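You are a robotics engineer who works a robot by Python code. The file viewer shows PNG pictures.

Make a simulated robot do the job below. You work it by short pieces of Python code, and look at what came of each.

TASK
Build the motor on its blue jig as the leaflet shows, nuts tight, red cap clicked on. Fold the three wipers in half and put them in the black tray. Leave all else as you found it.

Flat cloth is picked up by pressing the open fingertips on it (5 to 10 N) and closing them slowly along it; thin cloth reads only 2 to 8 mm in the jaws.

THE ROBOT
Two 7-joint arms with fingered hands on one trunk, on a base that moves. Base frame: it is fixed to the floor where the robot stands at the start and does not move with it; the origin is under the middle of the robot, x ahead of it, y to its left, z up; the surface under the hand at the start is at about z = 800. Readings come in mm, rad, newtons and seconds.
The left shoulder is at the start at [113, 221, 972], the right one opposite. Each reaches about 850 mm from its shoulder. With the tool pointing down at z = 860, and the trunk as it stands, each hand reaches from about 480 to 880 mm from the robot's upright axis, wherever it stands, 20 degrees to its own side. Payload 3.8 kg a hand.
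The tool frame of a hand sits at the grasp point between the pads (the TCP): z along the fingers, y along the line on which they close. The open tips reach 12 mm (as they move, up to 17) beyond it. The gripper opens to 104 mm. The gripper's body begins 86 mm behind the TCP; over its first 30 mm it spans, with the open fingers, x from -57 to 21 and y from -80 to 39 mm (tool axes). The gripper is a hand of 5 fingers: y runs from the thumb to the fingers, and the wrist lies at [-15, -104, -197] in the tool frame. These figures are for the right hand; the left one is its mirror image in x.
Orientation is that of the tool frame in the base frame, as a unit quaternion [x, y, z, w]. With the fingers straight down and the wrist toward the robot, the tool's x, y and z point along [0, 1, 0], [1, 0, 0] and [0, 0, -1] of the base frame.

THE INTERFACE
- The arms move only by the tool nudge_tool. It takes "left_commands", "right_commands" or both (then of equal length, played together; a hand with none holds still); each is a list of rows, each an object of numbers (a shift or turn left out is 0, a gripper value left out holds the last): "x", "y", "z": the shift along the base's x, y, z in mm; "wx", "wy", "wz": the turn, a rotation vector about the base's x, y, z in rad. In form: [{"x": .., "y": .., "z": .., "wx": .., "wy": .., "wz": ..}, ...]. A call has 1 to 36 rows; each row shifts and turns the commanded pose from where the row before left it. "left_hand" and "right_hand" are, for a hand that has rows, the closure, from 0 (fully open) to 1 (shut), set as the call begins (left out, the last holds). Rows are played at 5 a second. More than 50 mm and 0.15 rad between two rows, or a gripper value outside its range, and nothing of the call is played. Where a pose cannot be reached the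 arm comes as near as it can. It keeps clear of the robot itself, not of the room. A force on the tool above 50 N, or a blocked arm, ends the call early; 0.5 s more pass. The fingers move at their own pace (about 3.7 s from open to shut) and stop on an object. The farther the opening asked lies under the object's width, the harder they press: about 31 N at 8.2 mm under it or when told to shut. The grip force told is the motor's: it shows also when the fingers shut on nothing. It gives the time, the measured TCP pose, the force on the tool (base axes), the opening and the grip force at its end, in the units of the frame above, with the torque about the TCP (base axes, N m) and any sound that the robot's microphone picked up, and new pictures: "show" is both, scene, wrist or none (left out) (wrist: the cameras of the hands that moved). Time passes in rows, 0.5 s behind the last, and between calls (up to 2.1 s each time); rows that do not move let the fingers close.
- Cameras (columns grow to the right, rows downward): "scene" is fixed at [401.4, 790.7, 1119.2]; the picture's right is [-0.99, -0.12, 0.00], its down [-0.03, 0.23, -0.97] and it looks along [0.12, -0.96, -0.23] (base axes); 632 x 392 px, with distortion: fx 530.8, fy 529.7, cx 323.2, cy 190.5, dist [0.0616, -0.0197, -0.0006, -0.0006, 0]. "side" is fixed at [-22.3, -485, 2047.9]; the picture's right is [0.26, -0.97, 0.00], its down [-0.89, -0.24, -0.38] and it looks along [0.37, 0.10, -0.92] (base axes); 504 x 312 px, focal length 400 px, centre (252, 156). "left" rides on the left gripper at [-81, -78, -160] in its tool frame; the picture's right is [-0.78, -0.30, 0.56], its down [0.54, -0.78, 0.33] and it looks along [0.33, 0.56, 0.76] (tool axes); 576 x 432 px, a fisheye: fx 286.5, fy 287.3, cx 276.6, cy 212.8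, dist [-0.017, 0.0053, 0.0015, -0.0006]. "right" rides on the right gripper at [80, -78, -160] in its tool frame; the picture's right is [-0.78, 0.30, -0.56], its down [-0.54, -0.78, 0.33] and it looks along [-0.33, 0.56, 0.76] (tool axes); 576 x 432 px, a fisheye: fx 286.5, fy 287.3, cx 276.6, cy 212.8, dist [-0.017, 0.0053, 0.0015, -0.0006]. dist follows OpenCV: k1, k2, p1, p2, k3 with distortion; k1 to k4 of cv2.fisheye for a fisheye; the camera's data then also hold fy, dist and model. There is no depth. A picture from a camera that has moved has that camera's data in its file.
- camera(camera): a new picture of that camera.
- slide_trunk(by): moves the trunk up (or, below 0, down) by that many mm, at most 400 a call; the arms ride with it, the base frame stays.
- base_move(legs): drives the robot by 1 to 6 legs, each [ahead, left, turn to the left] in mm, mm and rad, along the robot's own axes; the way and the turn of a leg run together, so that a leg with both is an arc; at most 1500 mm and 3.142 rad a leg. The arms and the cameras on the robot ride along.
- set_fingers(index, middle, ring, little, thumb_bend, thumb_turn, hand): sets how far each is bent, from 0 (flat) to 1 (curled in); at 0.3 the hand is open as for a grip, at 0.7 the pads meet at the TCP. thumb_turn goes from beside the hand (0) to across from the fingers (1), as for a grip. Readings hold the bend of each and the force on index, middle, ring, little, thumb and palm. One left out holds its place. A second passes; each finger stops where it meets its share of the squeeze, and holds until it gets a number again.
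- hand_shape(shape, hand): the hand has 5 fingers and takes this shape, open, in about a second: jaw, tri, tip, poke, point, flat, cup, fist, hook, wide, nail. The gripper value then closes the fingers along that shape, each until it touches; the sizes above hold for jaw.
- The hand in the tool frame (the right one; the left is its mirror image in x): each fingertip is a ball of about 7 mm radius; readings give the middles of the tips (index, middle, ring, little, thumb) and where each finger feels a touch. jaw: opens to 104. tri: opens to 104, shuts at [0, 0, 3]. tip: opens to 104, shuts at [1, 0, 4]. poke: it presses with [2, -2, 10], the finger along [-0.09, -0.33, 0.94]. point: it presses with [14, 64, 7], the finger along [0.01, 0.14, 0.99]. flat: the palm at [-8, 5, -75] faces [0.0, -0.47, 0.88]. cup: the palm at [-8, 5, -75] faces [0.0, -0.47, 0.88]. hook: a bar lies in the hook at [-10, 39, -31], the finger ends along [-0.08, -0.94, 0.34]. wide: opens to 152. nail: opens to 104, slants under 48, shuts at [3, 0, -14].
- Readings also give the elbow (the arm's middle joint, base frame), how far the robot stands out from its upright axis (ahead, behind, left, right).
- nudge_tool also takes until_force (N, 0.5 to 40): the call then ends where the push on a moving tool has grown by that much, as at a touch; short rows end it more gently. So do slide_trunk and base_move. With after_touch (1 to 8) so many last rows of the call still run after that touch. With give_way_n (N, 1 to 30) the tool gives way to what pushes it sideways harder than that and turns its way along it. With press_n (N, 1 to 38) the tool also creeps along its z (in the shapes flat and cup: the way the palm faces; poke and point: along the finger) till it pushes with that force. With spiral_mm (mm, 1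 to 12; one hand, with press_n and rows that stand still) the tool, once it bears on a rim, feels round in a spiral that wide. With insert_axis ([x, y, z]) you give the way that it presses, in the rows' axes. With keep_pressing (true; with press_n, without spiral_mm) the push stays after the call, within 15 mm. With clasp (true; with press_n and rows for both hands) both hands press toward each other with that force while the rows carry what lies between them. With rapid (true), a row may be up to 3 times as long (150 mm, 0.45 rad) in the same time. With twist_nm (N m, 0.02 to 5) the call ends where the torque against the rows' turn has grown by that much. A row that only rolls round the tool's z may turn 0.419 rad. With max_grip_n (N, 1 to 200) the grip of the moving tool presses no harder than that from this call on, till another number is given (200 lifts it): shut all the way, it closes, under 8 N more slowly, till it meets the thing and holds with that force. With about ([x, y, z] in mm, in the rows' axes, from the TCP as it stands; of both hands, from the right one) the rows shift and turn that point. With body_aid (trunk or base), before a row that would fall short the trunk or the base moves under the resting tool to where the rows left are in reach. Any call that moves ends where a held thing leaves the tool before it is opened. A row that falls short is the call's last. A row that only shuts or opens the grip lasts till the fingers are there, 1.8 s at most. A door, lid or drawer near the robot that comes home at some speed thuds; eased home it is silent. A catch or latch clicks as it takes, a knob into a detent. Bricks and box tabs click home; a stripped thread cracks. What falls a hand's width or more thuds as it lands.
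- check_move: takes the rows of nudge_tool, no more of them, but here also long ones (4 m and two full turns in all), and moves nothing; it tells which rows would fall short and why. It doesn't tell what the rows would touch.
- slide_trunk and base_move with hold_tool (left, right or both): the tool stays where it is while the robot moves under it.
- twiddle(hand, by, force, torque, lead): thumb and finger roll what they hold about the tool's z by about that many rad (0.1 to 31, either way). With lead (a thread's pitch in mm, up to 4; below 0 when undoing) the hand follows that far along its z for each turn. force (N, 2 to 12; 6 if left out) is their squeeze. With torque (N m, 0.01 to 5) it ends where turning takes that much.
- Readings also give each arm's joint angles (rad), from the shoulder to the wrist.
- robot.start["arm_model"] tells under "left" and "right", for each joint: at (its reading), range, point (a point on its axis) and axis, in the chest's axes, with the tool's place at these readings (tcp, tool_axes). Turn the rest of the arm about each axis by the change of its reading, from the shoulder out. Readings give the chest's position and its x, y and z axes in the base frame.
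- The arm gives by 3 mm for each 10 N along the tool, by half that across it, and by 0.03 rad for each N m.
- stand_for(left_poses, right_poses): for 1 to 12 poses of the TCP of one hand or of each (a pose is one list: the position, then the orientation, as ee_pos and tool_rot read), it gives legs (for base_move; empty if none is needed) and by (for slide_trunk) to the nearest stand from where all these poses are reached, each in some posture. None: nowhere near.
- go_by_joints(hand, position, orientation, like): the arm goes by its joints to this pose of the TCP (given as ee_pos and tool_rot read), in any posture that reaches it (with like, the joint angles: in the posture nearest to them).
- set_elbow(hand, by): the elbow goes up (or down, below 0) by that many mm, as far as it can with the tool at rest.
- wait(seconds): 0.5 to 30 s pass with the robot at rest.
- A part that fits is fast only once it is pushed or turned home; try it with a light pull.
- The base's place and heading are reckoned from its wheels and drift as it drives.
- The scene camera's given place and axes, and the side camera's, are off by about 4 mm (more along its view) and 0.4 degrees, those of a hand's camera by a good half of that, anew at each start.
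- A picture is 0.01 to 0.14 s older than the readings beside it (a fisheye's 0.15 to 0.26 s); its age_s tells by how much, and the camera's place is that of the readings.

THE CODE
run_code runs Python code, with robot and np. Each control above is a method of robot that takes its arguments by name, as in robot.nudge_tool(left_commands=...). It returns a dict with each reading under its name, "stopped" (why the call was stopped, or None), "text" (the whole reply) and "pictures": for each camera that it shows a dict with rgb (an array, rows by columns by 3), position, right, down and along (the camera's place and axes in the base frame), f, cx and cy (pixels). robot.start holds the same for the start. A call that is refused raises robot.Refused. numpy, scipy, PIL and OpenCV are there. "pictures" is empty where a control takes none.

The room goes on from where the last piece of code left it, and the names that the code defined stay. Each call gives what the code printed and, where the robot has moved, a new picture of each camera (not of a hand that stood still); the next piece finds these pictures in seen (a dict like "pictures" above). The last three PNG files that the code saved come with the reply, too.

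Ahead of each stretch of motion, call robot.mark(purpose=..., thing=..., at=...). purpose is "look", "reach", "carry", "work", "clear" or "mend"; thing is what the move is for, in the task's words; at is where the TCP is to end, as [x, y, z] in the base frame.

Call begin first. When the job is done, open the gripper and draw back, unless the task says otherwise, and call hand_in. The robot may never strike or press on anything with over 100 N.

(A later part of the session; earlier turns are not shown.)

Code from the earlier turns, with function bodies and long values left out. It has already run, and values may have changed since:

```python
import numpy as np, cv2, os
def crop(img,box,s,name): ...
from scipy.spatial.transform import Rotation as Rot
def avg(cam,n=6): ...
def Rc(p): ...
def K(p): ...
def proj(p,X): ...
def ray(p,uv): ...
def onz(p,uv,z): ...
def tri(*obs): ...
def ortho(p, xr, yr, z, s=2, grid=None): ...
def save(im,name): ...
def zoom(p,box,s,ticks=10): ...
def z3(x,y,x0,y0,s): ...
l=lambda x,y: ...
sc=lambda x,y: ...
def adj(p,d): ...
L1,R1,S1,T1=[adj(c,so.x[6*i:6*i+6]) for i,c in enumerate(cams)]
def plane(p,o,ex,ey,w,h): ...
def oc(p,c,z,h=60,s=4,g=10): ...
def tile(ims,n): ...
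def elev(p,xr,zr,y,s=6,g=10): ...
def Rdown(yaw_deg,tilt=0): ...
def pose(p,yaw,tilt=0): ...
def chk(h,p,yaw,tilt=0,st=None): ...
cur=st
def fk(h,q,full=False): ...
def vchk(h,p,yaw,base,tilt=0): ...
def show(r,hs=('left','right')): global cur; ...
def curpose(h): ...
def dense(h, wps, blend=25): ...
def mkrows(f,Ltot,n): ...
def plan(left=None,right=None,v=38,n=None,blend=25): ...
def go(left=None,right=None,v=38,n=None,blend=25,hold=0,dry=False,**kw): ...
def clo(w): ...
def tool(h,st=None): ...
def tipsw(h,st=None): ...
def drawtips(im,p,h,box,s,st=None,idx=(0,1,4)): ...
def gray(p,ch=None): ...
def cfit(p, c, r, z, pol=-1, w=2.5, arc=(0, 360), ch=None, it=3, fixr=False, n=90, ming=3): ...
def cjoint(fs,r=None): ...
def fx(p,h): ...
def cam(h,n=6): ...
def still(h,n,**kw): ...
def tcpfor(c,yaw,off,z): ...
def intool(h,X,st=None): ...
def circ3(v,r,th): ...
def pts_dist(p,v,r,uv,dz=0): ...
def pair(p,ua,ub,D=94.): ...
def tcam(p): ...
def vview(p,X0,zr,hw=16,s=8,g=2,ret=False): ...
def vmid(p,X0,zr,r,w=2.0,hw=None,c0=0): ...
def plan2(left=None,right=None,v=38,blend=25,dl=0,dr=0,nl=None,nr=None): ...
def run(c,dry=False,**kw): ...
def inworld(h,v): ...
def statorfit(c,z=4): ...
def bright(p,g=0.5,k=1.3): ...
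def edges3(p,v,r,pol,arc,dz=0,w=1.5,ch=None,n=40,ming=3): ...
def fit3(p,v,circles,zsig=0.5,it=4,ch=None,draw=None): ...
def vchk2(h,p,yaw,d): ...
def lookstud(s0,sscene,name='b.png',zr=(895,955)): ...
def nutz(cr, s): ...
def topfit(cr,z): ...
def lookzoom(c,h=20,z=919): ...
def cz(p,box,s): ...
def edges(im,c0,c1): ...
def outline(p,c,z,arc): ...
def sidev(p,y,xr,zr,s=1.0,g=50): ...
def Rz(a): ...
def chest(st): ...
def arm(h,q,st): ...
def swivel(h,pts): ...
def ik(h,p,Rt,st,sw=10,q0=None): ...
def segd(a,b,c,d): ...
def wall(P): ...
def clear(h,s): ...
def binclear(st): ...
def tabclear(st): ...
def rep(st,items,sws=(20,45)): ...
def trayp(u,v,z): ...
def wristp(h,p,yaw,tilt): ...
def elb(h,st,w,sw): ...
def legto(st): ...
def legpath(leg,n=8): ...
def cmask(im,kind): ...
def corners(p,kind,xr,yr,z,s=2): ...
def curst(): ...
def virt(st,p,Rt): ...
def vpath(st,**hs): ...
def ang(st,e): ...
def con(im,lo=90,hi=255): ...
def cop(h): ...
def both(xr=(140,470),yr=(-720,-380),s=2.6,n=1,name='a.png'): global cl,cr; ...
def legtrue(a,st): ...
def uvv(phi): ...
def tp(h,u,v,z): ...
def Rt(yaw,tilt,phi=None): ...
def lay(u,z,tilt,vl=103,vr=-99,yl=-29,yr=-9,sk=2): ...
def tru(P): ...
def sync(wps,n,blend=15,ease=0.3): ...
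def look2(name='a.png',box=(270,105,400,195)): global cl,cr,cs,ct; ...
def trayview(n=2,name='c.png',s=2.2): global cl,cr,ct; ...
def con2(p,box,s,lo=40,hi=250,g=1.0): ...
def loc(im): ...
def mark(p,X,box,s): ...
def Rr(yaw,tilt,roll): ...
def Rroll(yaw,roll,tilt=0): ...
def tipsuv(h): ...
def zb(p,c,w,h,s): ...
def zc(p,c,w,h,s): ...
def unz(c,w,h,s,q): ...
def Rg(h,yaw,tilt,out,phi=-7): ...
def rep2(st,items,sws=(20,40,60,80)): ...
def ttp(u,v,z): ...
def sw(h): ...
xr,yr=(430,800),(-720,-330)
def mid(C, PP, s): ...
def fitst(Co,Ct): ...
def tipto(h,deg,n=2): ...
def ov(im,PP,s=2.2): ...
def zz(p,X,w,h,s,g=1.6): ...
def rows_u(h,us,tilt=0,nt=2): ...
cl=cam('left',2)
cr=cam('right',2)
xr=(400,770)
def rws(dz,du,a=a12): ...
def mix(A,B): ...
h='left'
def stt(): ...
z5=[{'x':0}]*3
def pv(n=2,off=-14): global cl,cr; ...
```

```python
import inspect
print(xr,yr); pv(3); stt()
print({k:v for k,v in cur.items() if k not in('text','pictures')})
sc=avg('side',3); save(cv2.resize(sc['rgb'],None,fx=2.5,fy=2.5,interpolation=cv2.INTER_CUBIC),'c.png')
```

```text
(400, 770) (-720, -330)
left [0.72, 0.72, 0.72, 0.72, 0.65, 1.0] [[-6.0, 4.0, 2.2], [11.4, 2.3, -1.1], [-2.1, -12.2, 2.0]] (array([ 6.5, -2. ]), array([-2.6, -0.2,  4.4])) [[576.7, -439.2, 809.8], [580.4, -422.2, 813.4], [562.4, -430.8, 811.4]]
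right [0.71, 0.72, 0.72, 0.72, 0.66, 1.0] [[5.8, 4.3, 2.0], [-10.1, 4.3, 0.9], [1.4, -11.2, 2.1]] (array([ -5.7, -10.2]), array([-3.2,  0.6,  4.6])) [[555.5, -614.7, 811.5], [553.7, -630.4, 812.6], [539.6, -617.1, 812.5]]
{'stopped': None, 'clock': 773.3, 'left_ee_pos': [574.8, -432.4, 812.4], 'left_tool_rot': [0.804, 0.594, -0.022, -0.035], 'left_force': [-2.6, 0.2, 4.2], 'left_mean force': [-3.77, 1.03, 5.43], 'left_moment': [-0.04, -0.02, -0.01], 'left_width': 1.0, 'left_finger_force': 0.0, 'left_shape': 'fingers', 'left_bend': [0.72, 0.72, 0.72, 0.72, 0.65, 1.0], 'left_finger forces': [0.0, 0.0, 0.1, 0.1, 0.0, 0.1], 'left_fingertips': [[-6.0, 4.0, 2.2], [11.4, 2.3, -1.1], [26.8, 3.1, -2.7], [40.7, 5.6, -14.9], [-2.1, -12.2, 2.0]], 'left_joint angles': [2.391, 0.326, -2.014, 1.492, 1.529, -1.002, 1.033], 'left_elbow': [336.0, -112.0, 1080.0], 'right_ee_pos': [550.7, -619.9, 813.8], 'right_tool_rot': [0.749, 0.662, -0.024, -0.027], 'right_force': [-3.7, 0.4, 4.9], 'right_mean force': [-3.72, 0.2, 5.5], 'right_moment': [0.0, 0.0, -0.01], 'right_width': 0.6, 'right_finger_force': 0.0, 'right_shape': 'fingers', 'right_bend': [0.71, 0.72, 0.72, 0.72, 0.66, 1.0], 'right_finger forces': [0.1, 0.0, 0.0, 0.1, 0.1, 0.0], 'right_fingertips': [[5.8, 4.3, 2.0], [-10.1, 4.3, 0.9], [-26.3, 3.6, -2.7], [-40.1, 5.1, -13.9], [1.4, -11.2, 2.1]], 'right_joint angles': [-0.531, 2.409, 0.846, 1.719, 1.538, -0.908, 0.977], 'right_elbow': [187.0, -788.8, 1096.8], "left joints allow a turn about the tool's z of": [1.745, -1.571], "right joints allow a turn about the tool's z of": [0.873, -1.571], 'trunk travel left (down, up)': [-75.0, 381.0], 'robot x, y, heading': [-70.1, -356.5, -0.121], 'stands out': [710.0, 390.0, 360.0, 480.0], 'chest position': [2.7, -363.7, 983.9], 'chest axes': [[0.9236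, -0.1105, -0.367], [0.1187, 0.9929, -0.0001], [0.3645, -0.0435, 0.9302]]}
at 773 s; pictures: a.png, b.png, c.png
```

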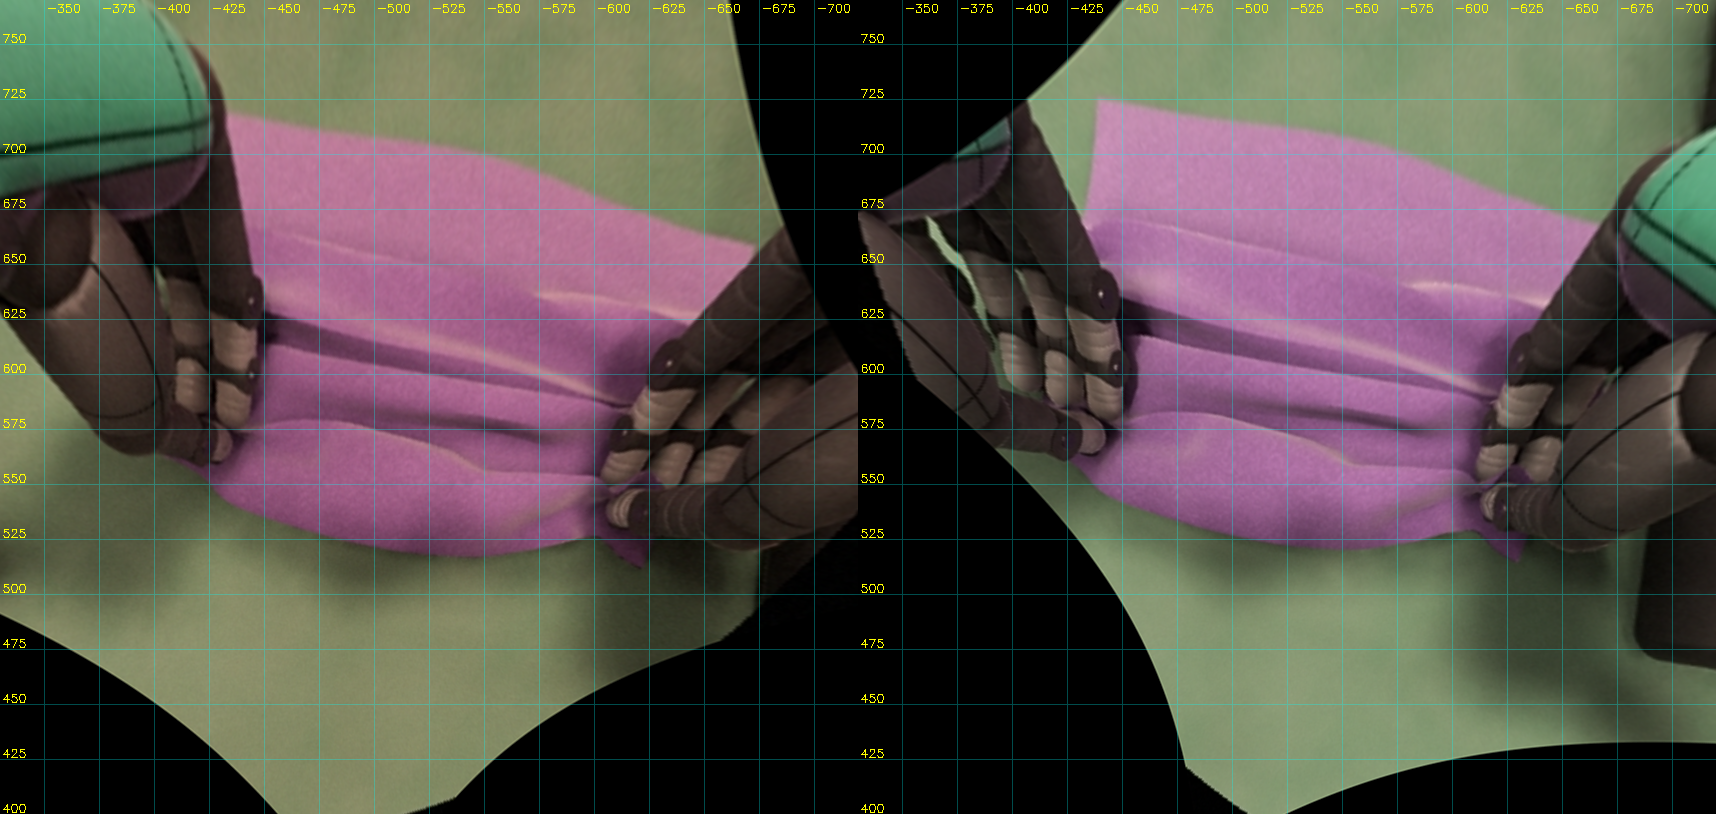

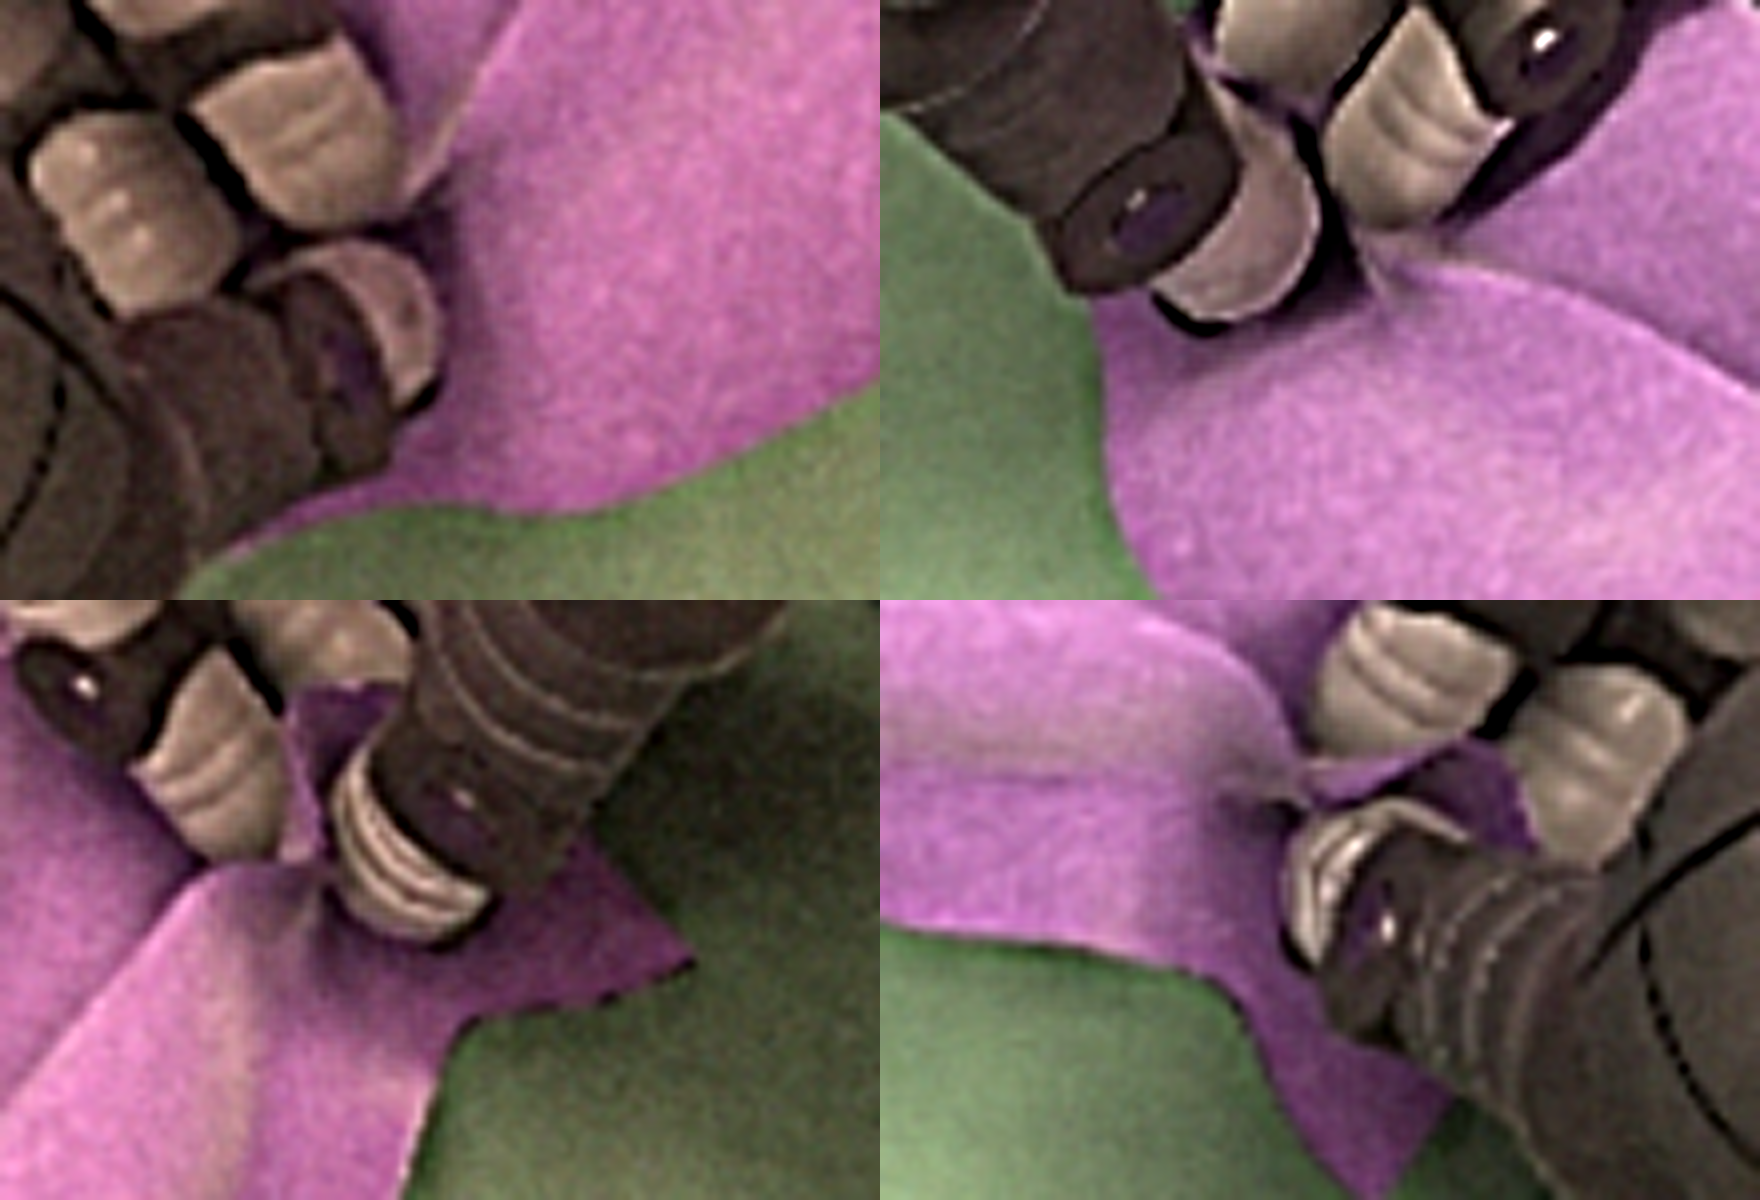

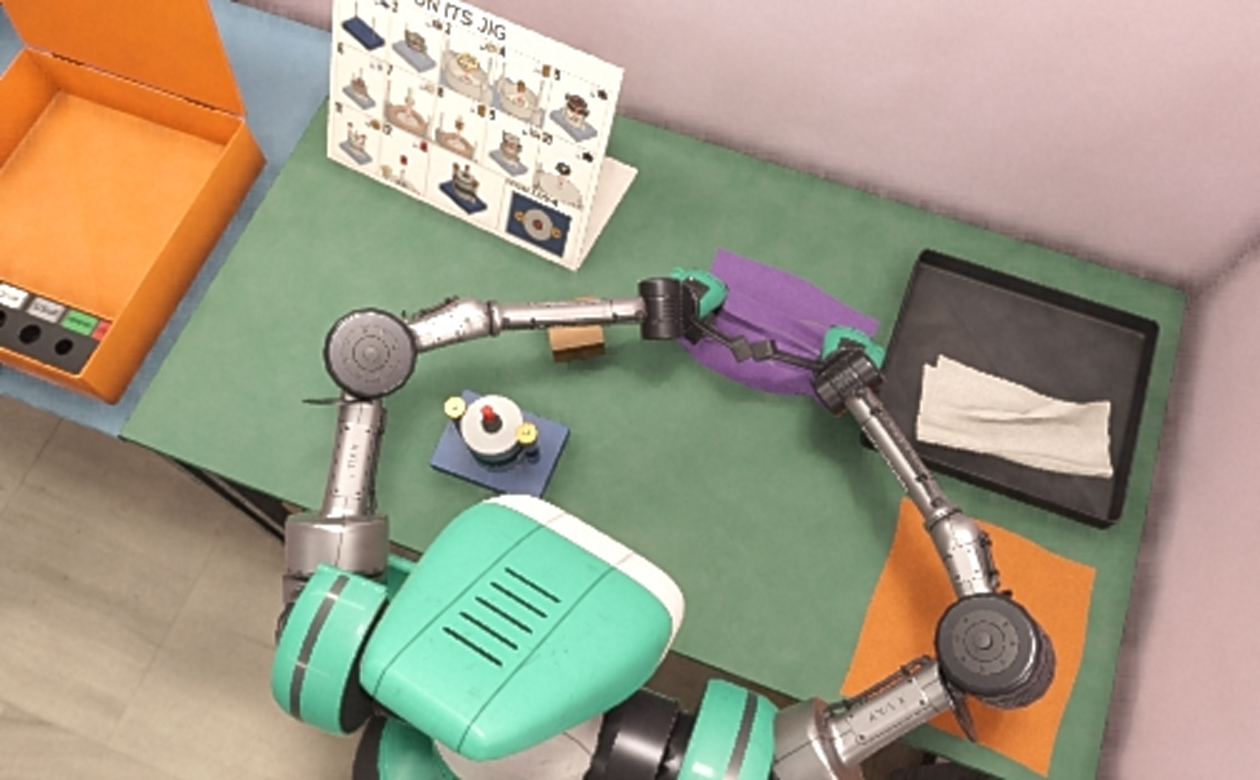

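```python
robot.mark(purpose='carry',thing='purple wiper',at=[565,-527,825])
dz=[1.2,.8,.5,.5,0,0,.7,1.2,2,2.5]
dy=[0,0,0,0,0,0,.3,.6,1,1]
dx=[0,0,0,0,0,0,.5,1,2,2]
cL=[dict(x=a,y=-b,z=c) for a,b,c in zip(dx,dy,dz)]
cR=[dict(x=a,y=b,z=c) for a,b,c in zip(dx,dy,dz)]
show(robot.nudge_tool(left_commands=cL,right_commands=cR),['left','right']); stt()
for h in('left','right'): print(cur[h+'_finger forces'],cur[h+'_width'],cur[h+'_finger_force'])
pv(3)
```

```text
t 776.1 stopped: None
left [ 582.4 -435.   818.6] yaw -17.2 z [-0.076  0.033 -0.997] F [-0.2, -0.1, -0.3] M [-0.01, -0.05, 0.0] w 0.0 g 0.1 [0.1, 0.0, 0.0, 0.0, 0.1, 0.1]
right [ 557.4 -617.3  820.5] yaw -7.1 z [-0.072  0.009 -0.997] F [-0.8, 0.1, 0.1] M [-0.02, -0.11, -0.03] w 0.0 g 0.0 [0.0, 0.1, 0.0, 0.0, 0.0, 0.0]
  | left joints allow a turn about the tool's z of: [1.571, -1.396]
  | right joints allow a turn about the tool's z of: [0.873, -1.571]
left [0.65, 0.71, 0.72, 0.72, 0.73, 1.0] [[-6.2, 11.9, 4.7], [11.5, 4.4, 1.1], [-5.9, 0.0, -0.4]] (array([-661.9, -109.3]), array([-0.2, -0.5, -0.1])) [[591.5, -444.3, 812.9], [589.9, -425.3, 817.2], [580.7, -440.6, 818.9]]
right [0.7, 0.71, 0.72, 0.72, 0.69, 1.0] [[7.0, 7.9, 3.1], [-11.0, 5.7, 0.4], [1.7, -5.3, 2.1]] (array([ 161.1, -321.7]), array([-0.3,  0.3, -0.2])) [[565.9, -611.3, 816.8], [561.6, -628.9, 819.7], [552.2, -614.9, 818.8]]
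[0.1, 0.0, 0.0, 0.0, 0.1, 0.1] 0.0 0.1
[0.0, 0.1, 0.0, 0.0, 0.0, 0.0] 0.0 0.0
at 776 s; pictures: scene, right, left, side, a.png, b.png
```

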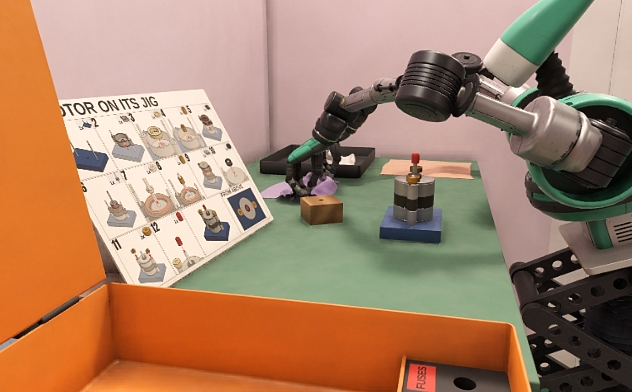

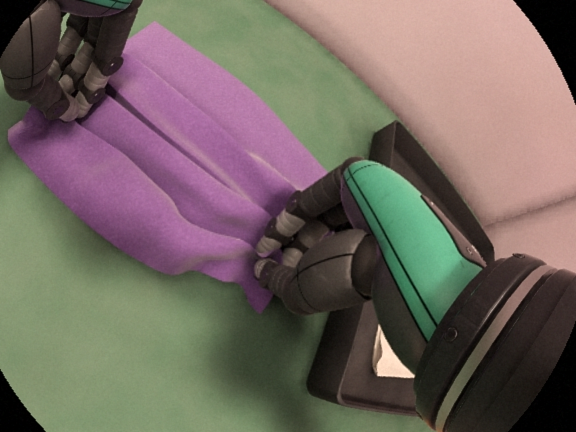

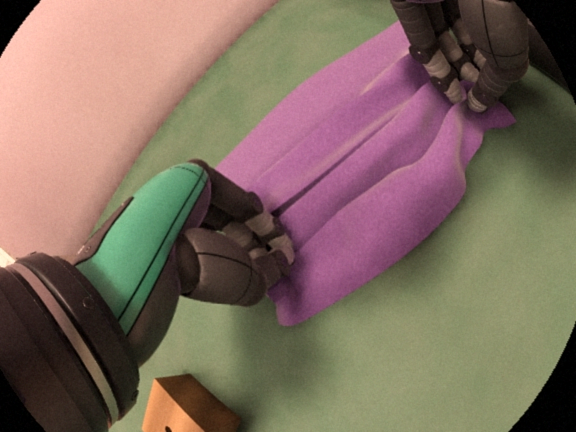

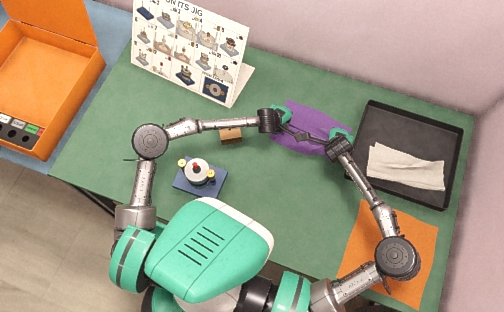

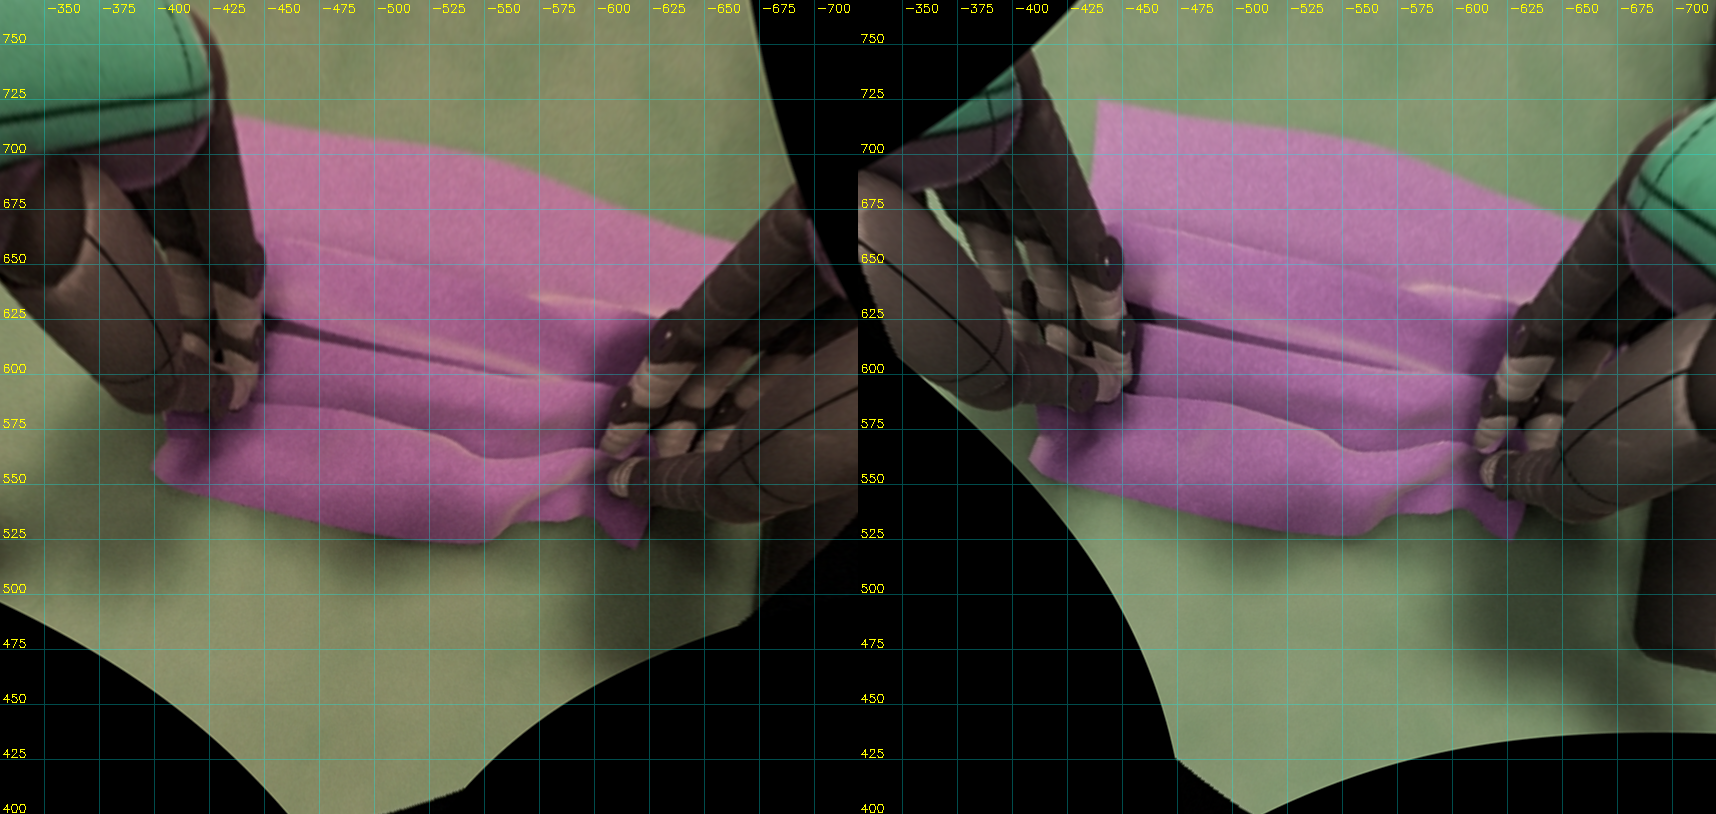

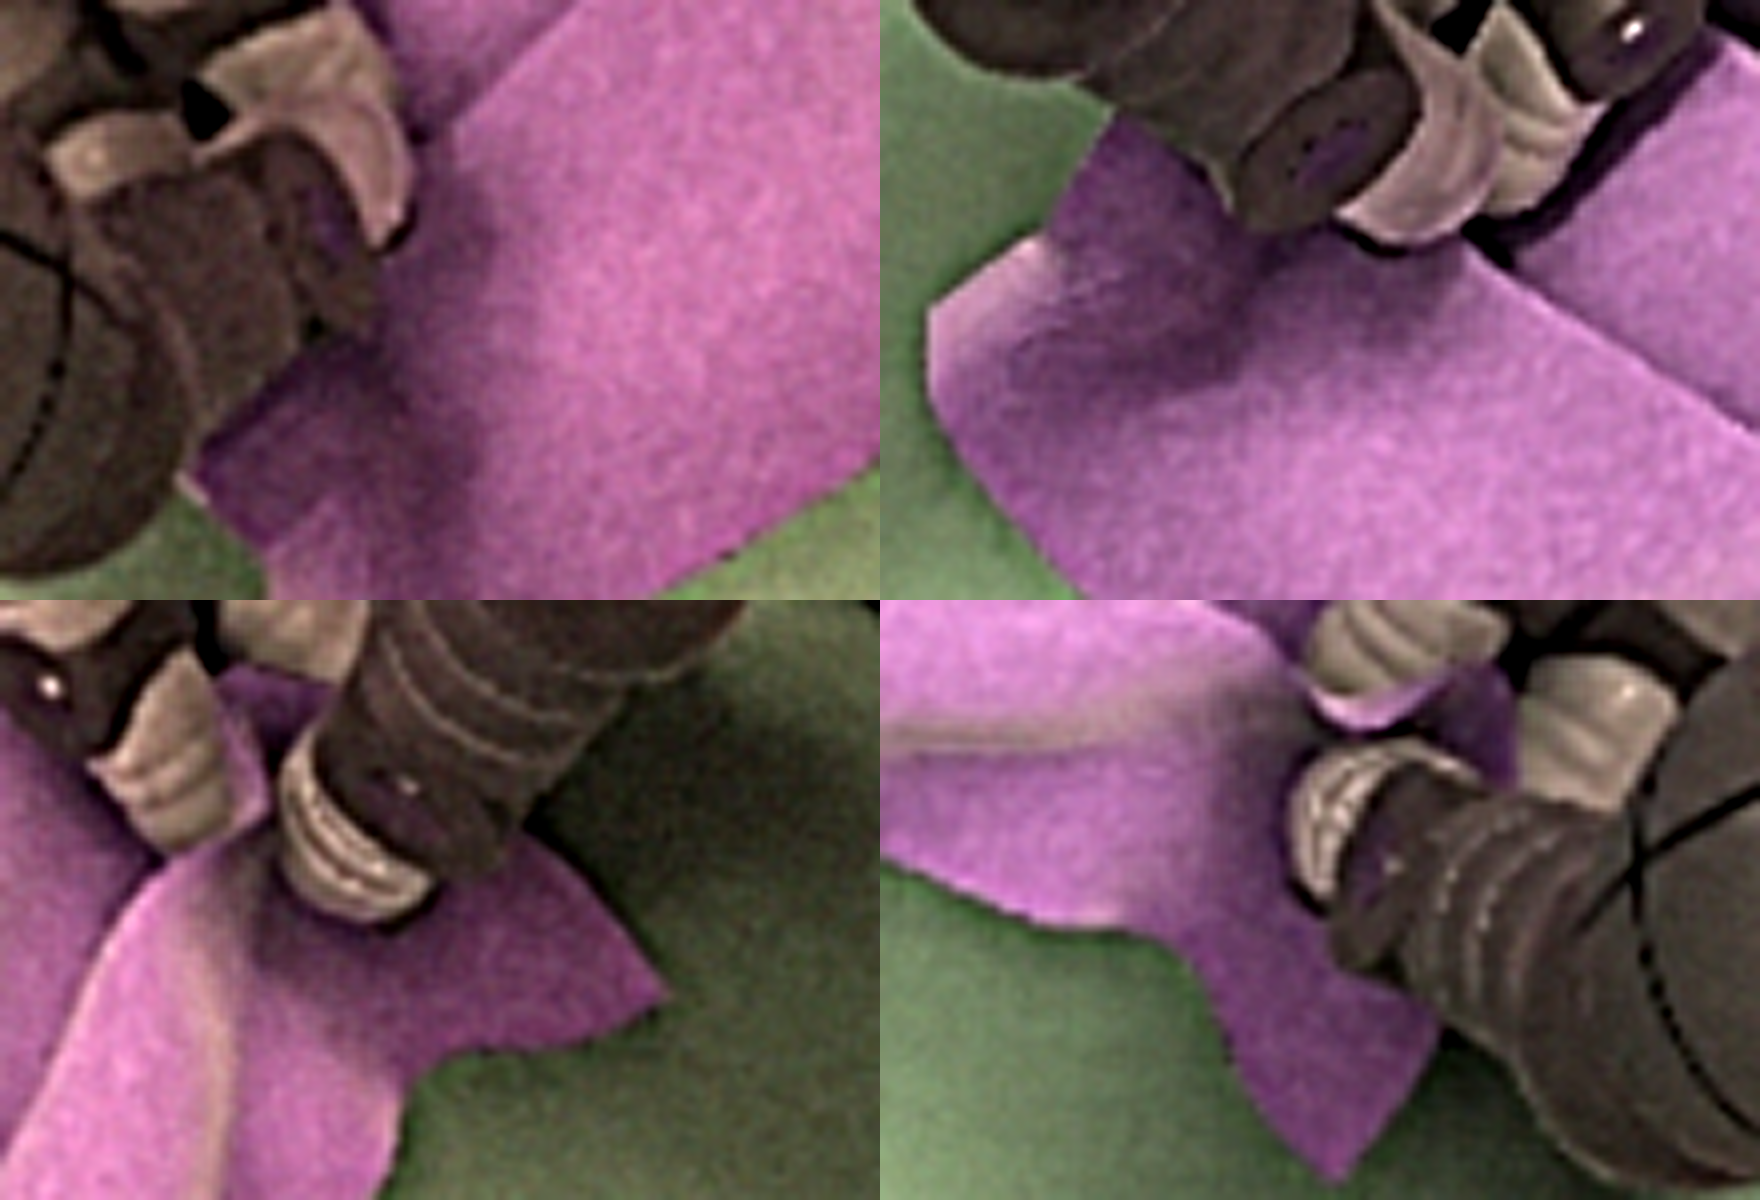

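```python
cs=dict(S1,rgb=avg('scene',10)['rgb'])
cl=cam('left',4); cr=cam('right',4)
save(np.vstack([zz(cs,[610,-430,815],100,45,16)]),'a.png')
save(np.hstack([zz(cl,[575,-455,808],170,170,5),zz(cr,[595,-455,810],170,170,5)]),'b.png')
```

```text
at 776 s; pictures: a.png, b.png
```

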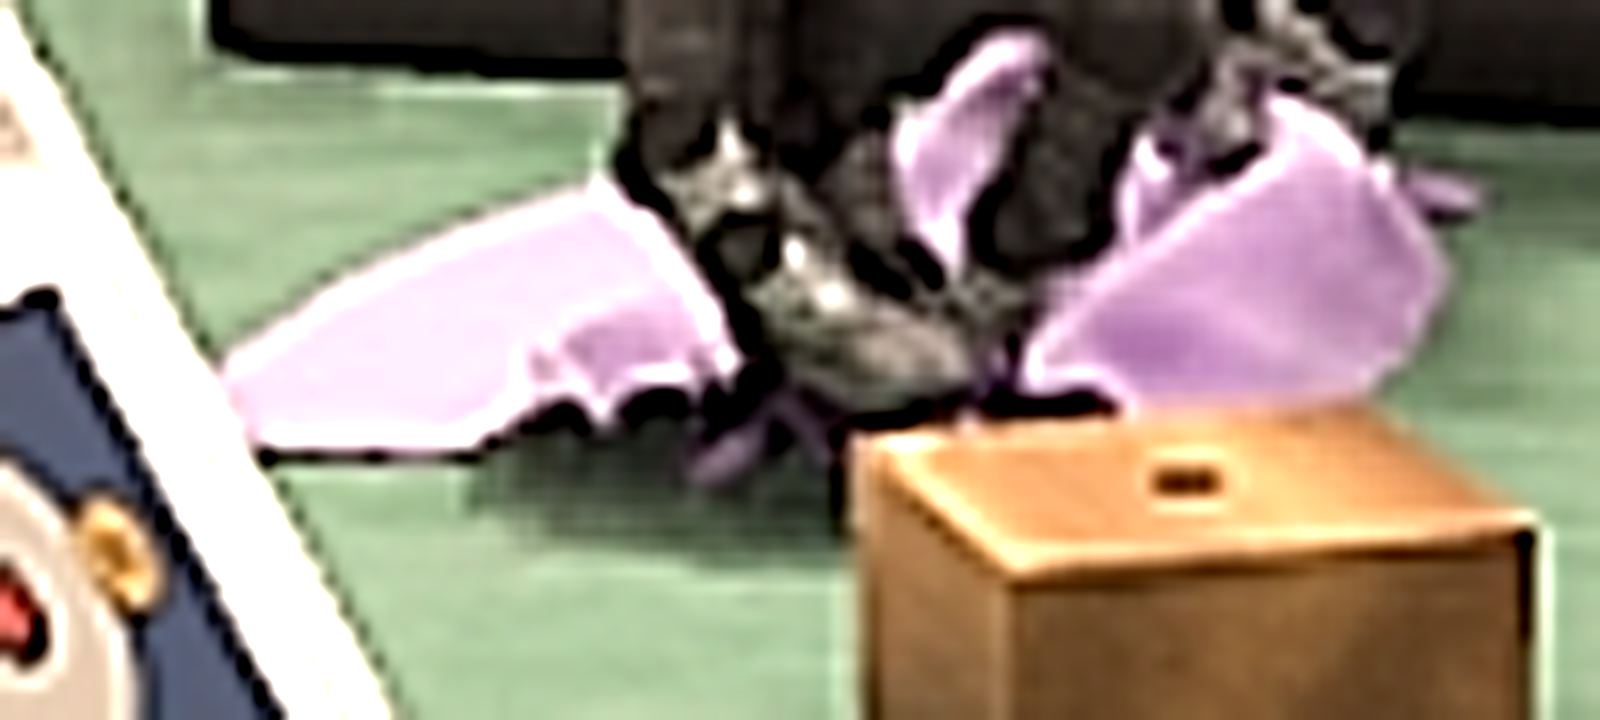

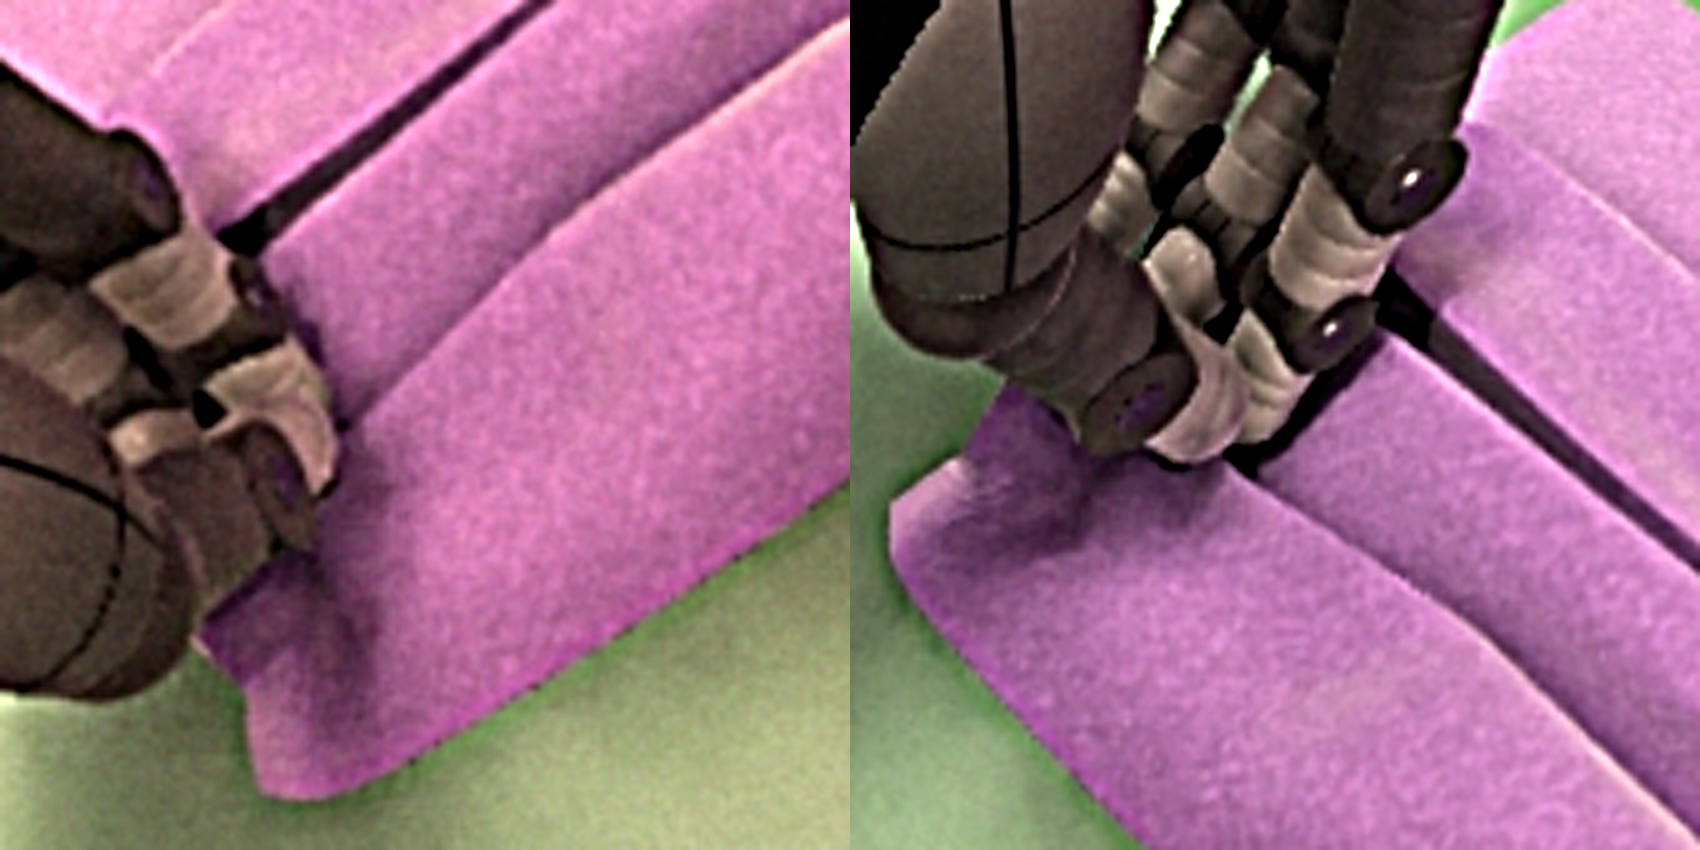

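```python
print(cl['position'],cr['position'])
robot.mark(purpose='mend',thing='purple wiper',at=[598,-435,813])
show(robot.set_fingers(hand='left',index=.72,middle=.72,thumb_bend=.39),['left'])
p0,R0=curpose('left')
Rn=Rot.from_rotvec(np.radians(-2.0)*np.cross([0,0,1.],np.r_[uvv(-17)[0],0]))*R0
print(Rn.as_matrix()[:,2])
go(left=[([588,-435,825],None),([598.5,-435,823],Rn),([598.5,-435,818],Rn)],n=8,blend=5,hold=1)
stt(); pv(3,-25)
```

```text
[ 494.54384 -493.99016  982.23735] [ 499.97082 -530.32731  984.17719]
t 777.7 stopped: None
left [ 582.4 -434.9  818.5] yaw -17.2 z [-0.076  0.033 -0.997] F [-0.2, 0.3, -0.1] M [-0.05, -0.04, -0.02] w 25.0 g 0.0 [0.1, 0.0, 0.0, 0.1, 0.1, 0.0]
  | left_mean force: [-0.2, 0.0, -0.05]
  | right_mean force: [-0.84, 0.18, 0.49]
[-0.04317233  0.02280562 -0.99880732]
t 779.7 stopped: None
left [ 598.2 -434.7  817.6] yaw -17.1 z [-0.049  0.023 -0.999] F [-0.1, -0.1, -0.1] M [0.0, -0.05, 0.01] w 38.3 g 0.1 [0.0, 0.0, 0.0, 0.0, 0.0, 0.1]
  | left joints allow a turn about the tool's z of: [1.571, -1.396]
left [0.72, 0.72, 0.72, 0.72, 0.4, 1.0] [[-6.2, 3.5, 0.9], [10.5, 3.5, 0.3], [3.1, -50.8, 2.9]] (array([757.2,  81.1]), array([-0.1, -0.5,  0.1])) [[599.7, -441.6, 816.5], [604.6, -425.7, 817.2], [550.5, -416.8, 817.5]]
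right [0.66, 0.71, 0.72, 0.72, 0.73, 1.0] [[6.8, 11.6, 5.7], [-11.2, 5.2, 2.1], [2.9, -1.5, 0.7]] (array([-115.7,  148.5]), array([-0.4,  0.4,  0.3])) [[569.2, -611.8, 813.9], [560.9, -628.9, 817.9], [556.1, -614.1, 819.8]]
at 780 s; pictures: scene, left, side, a.png, b.png
```

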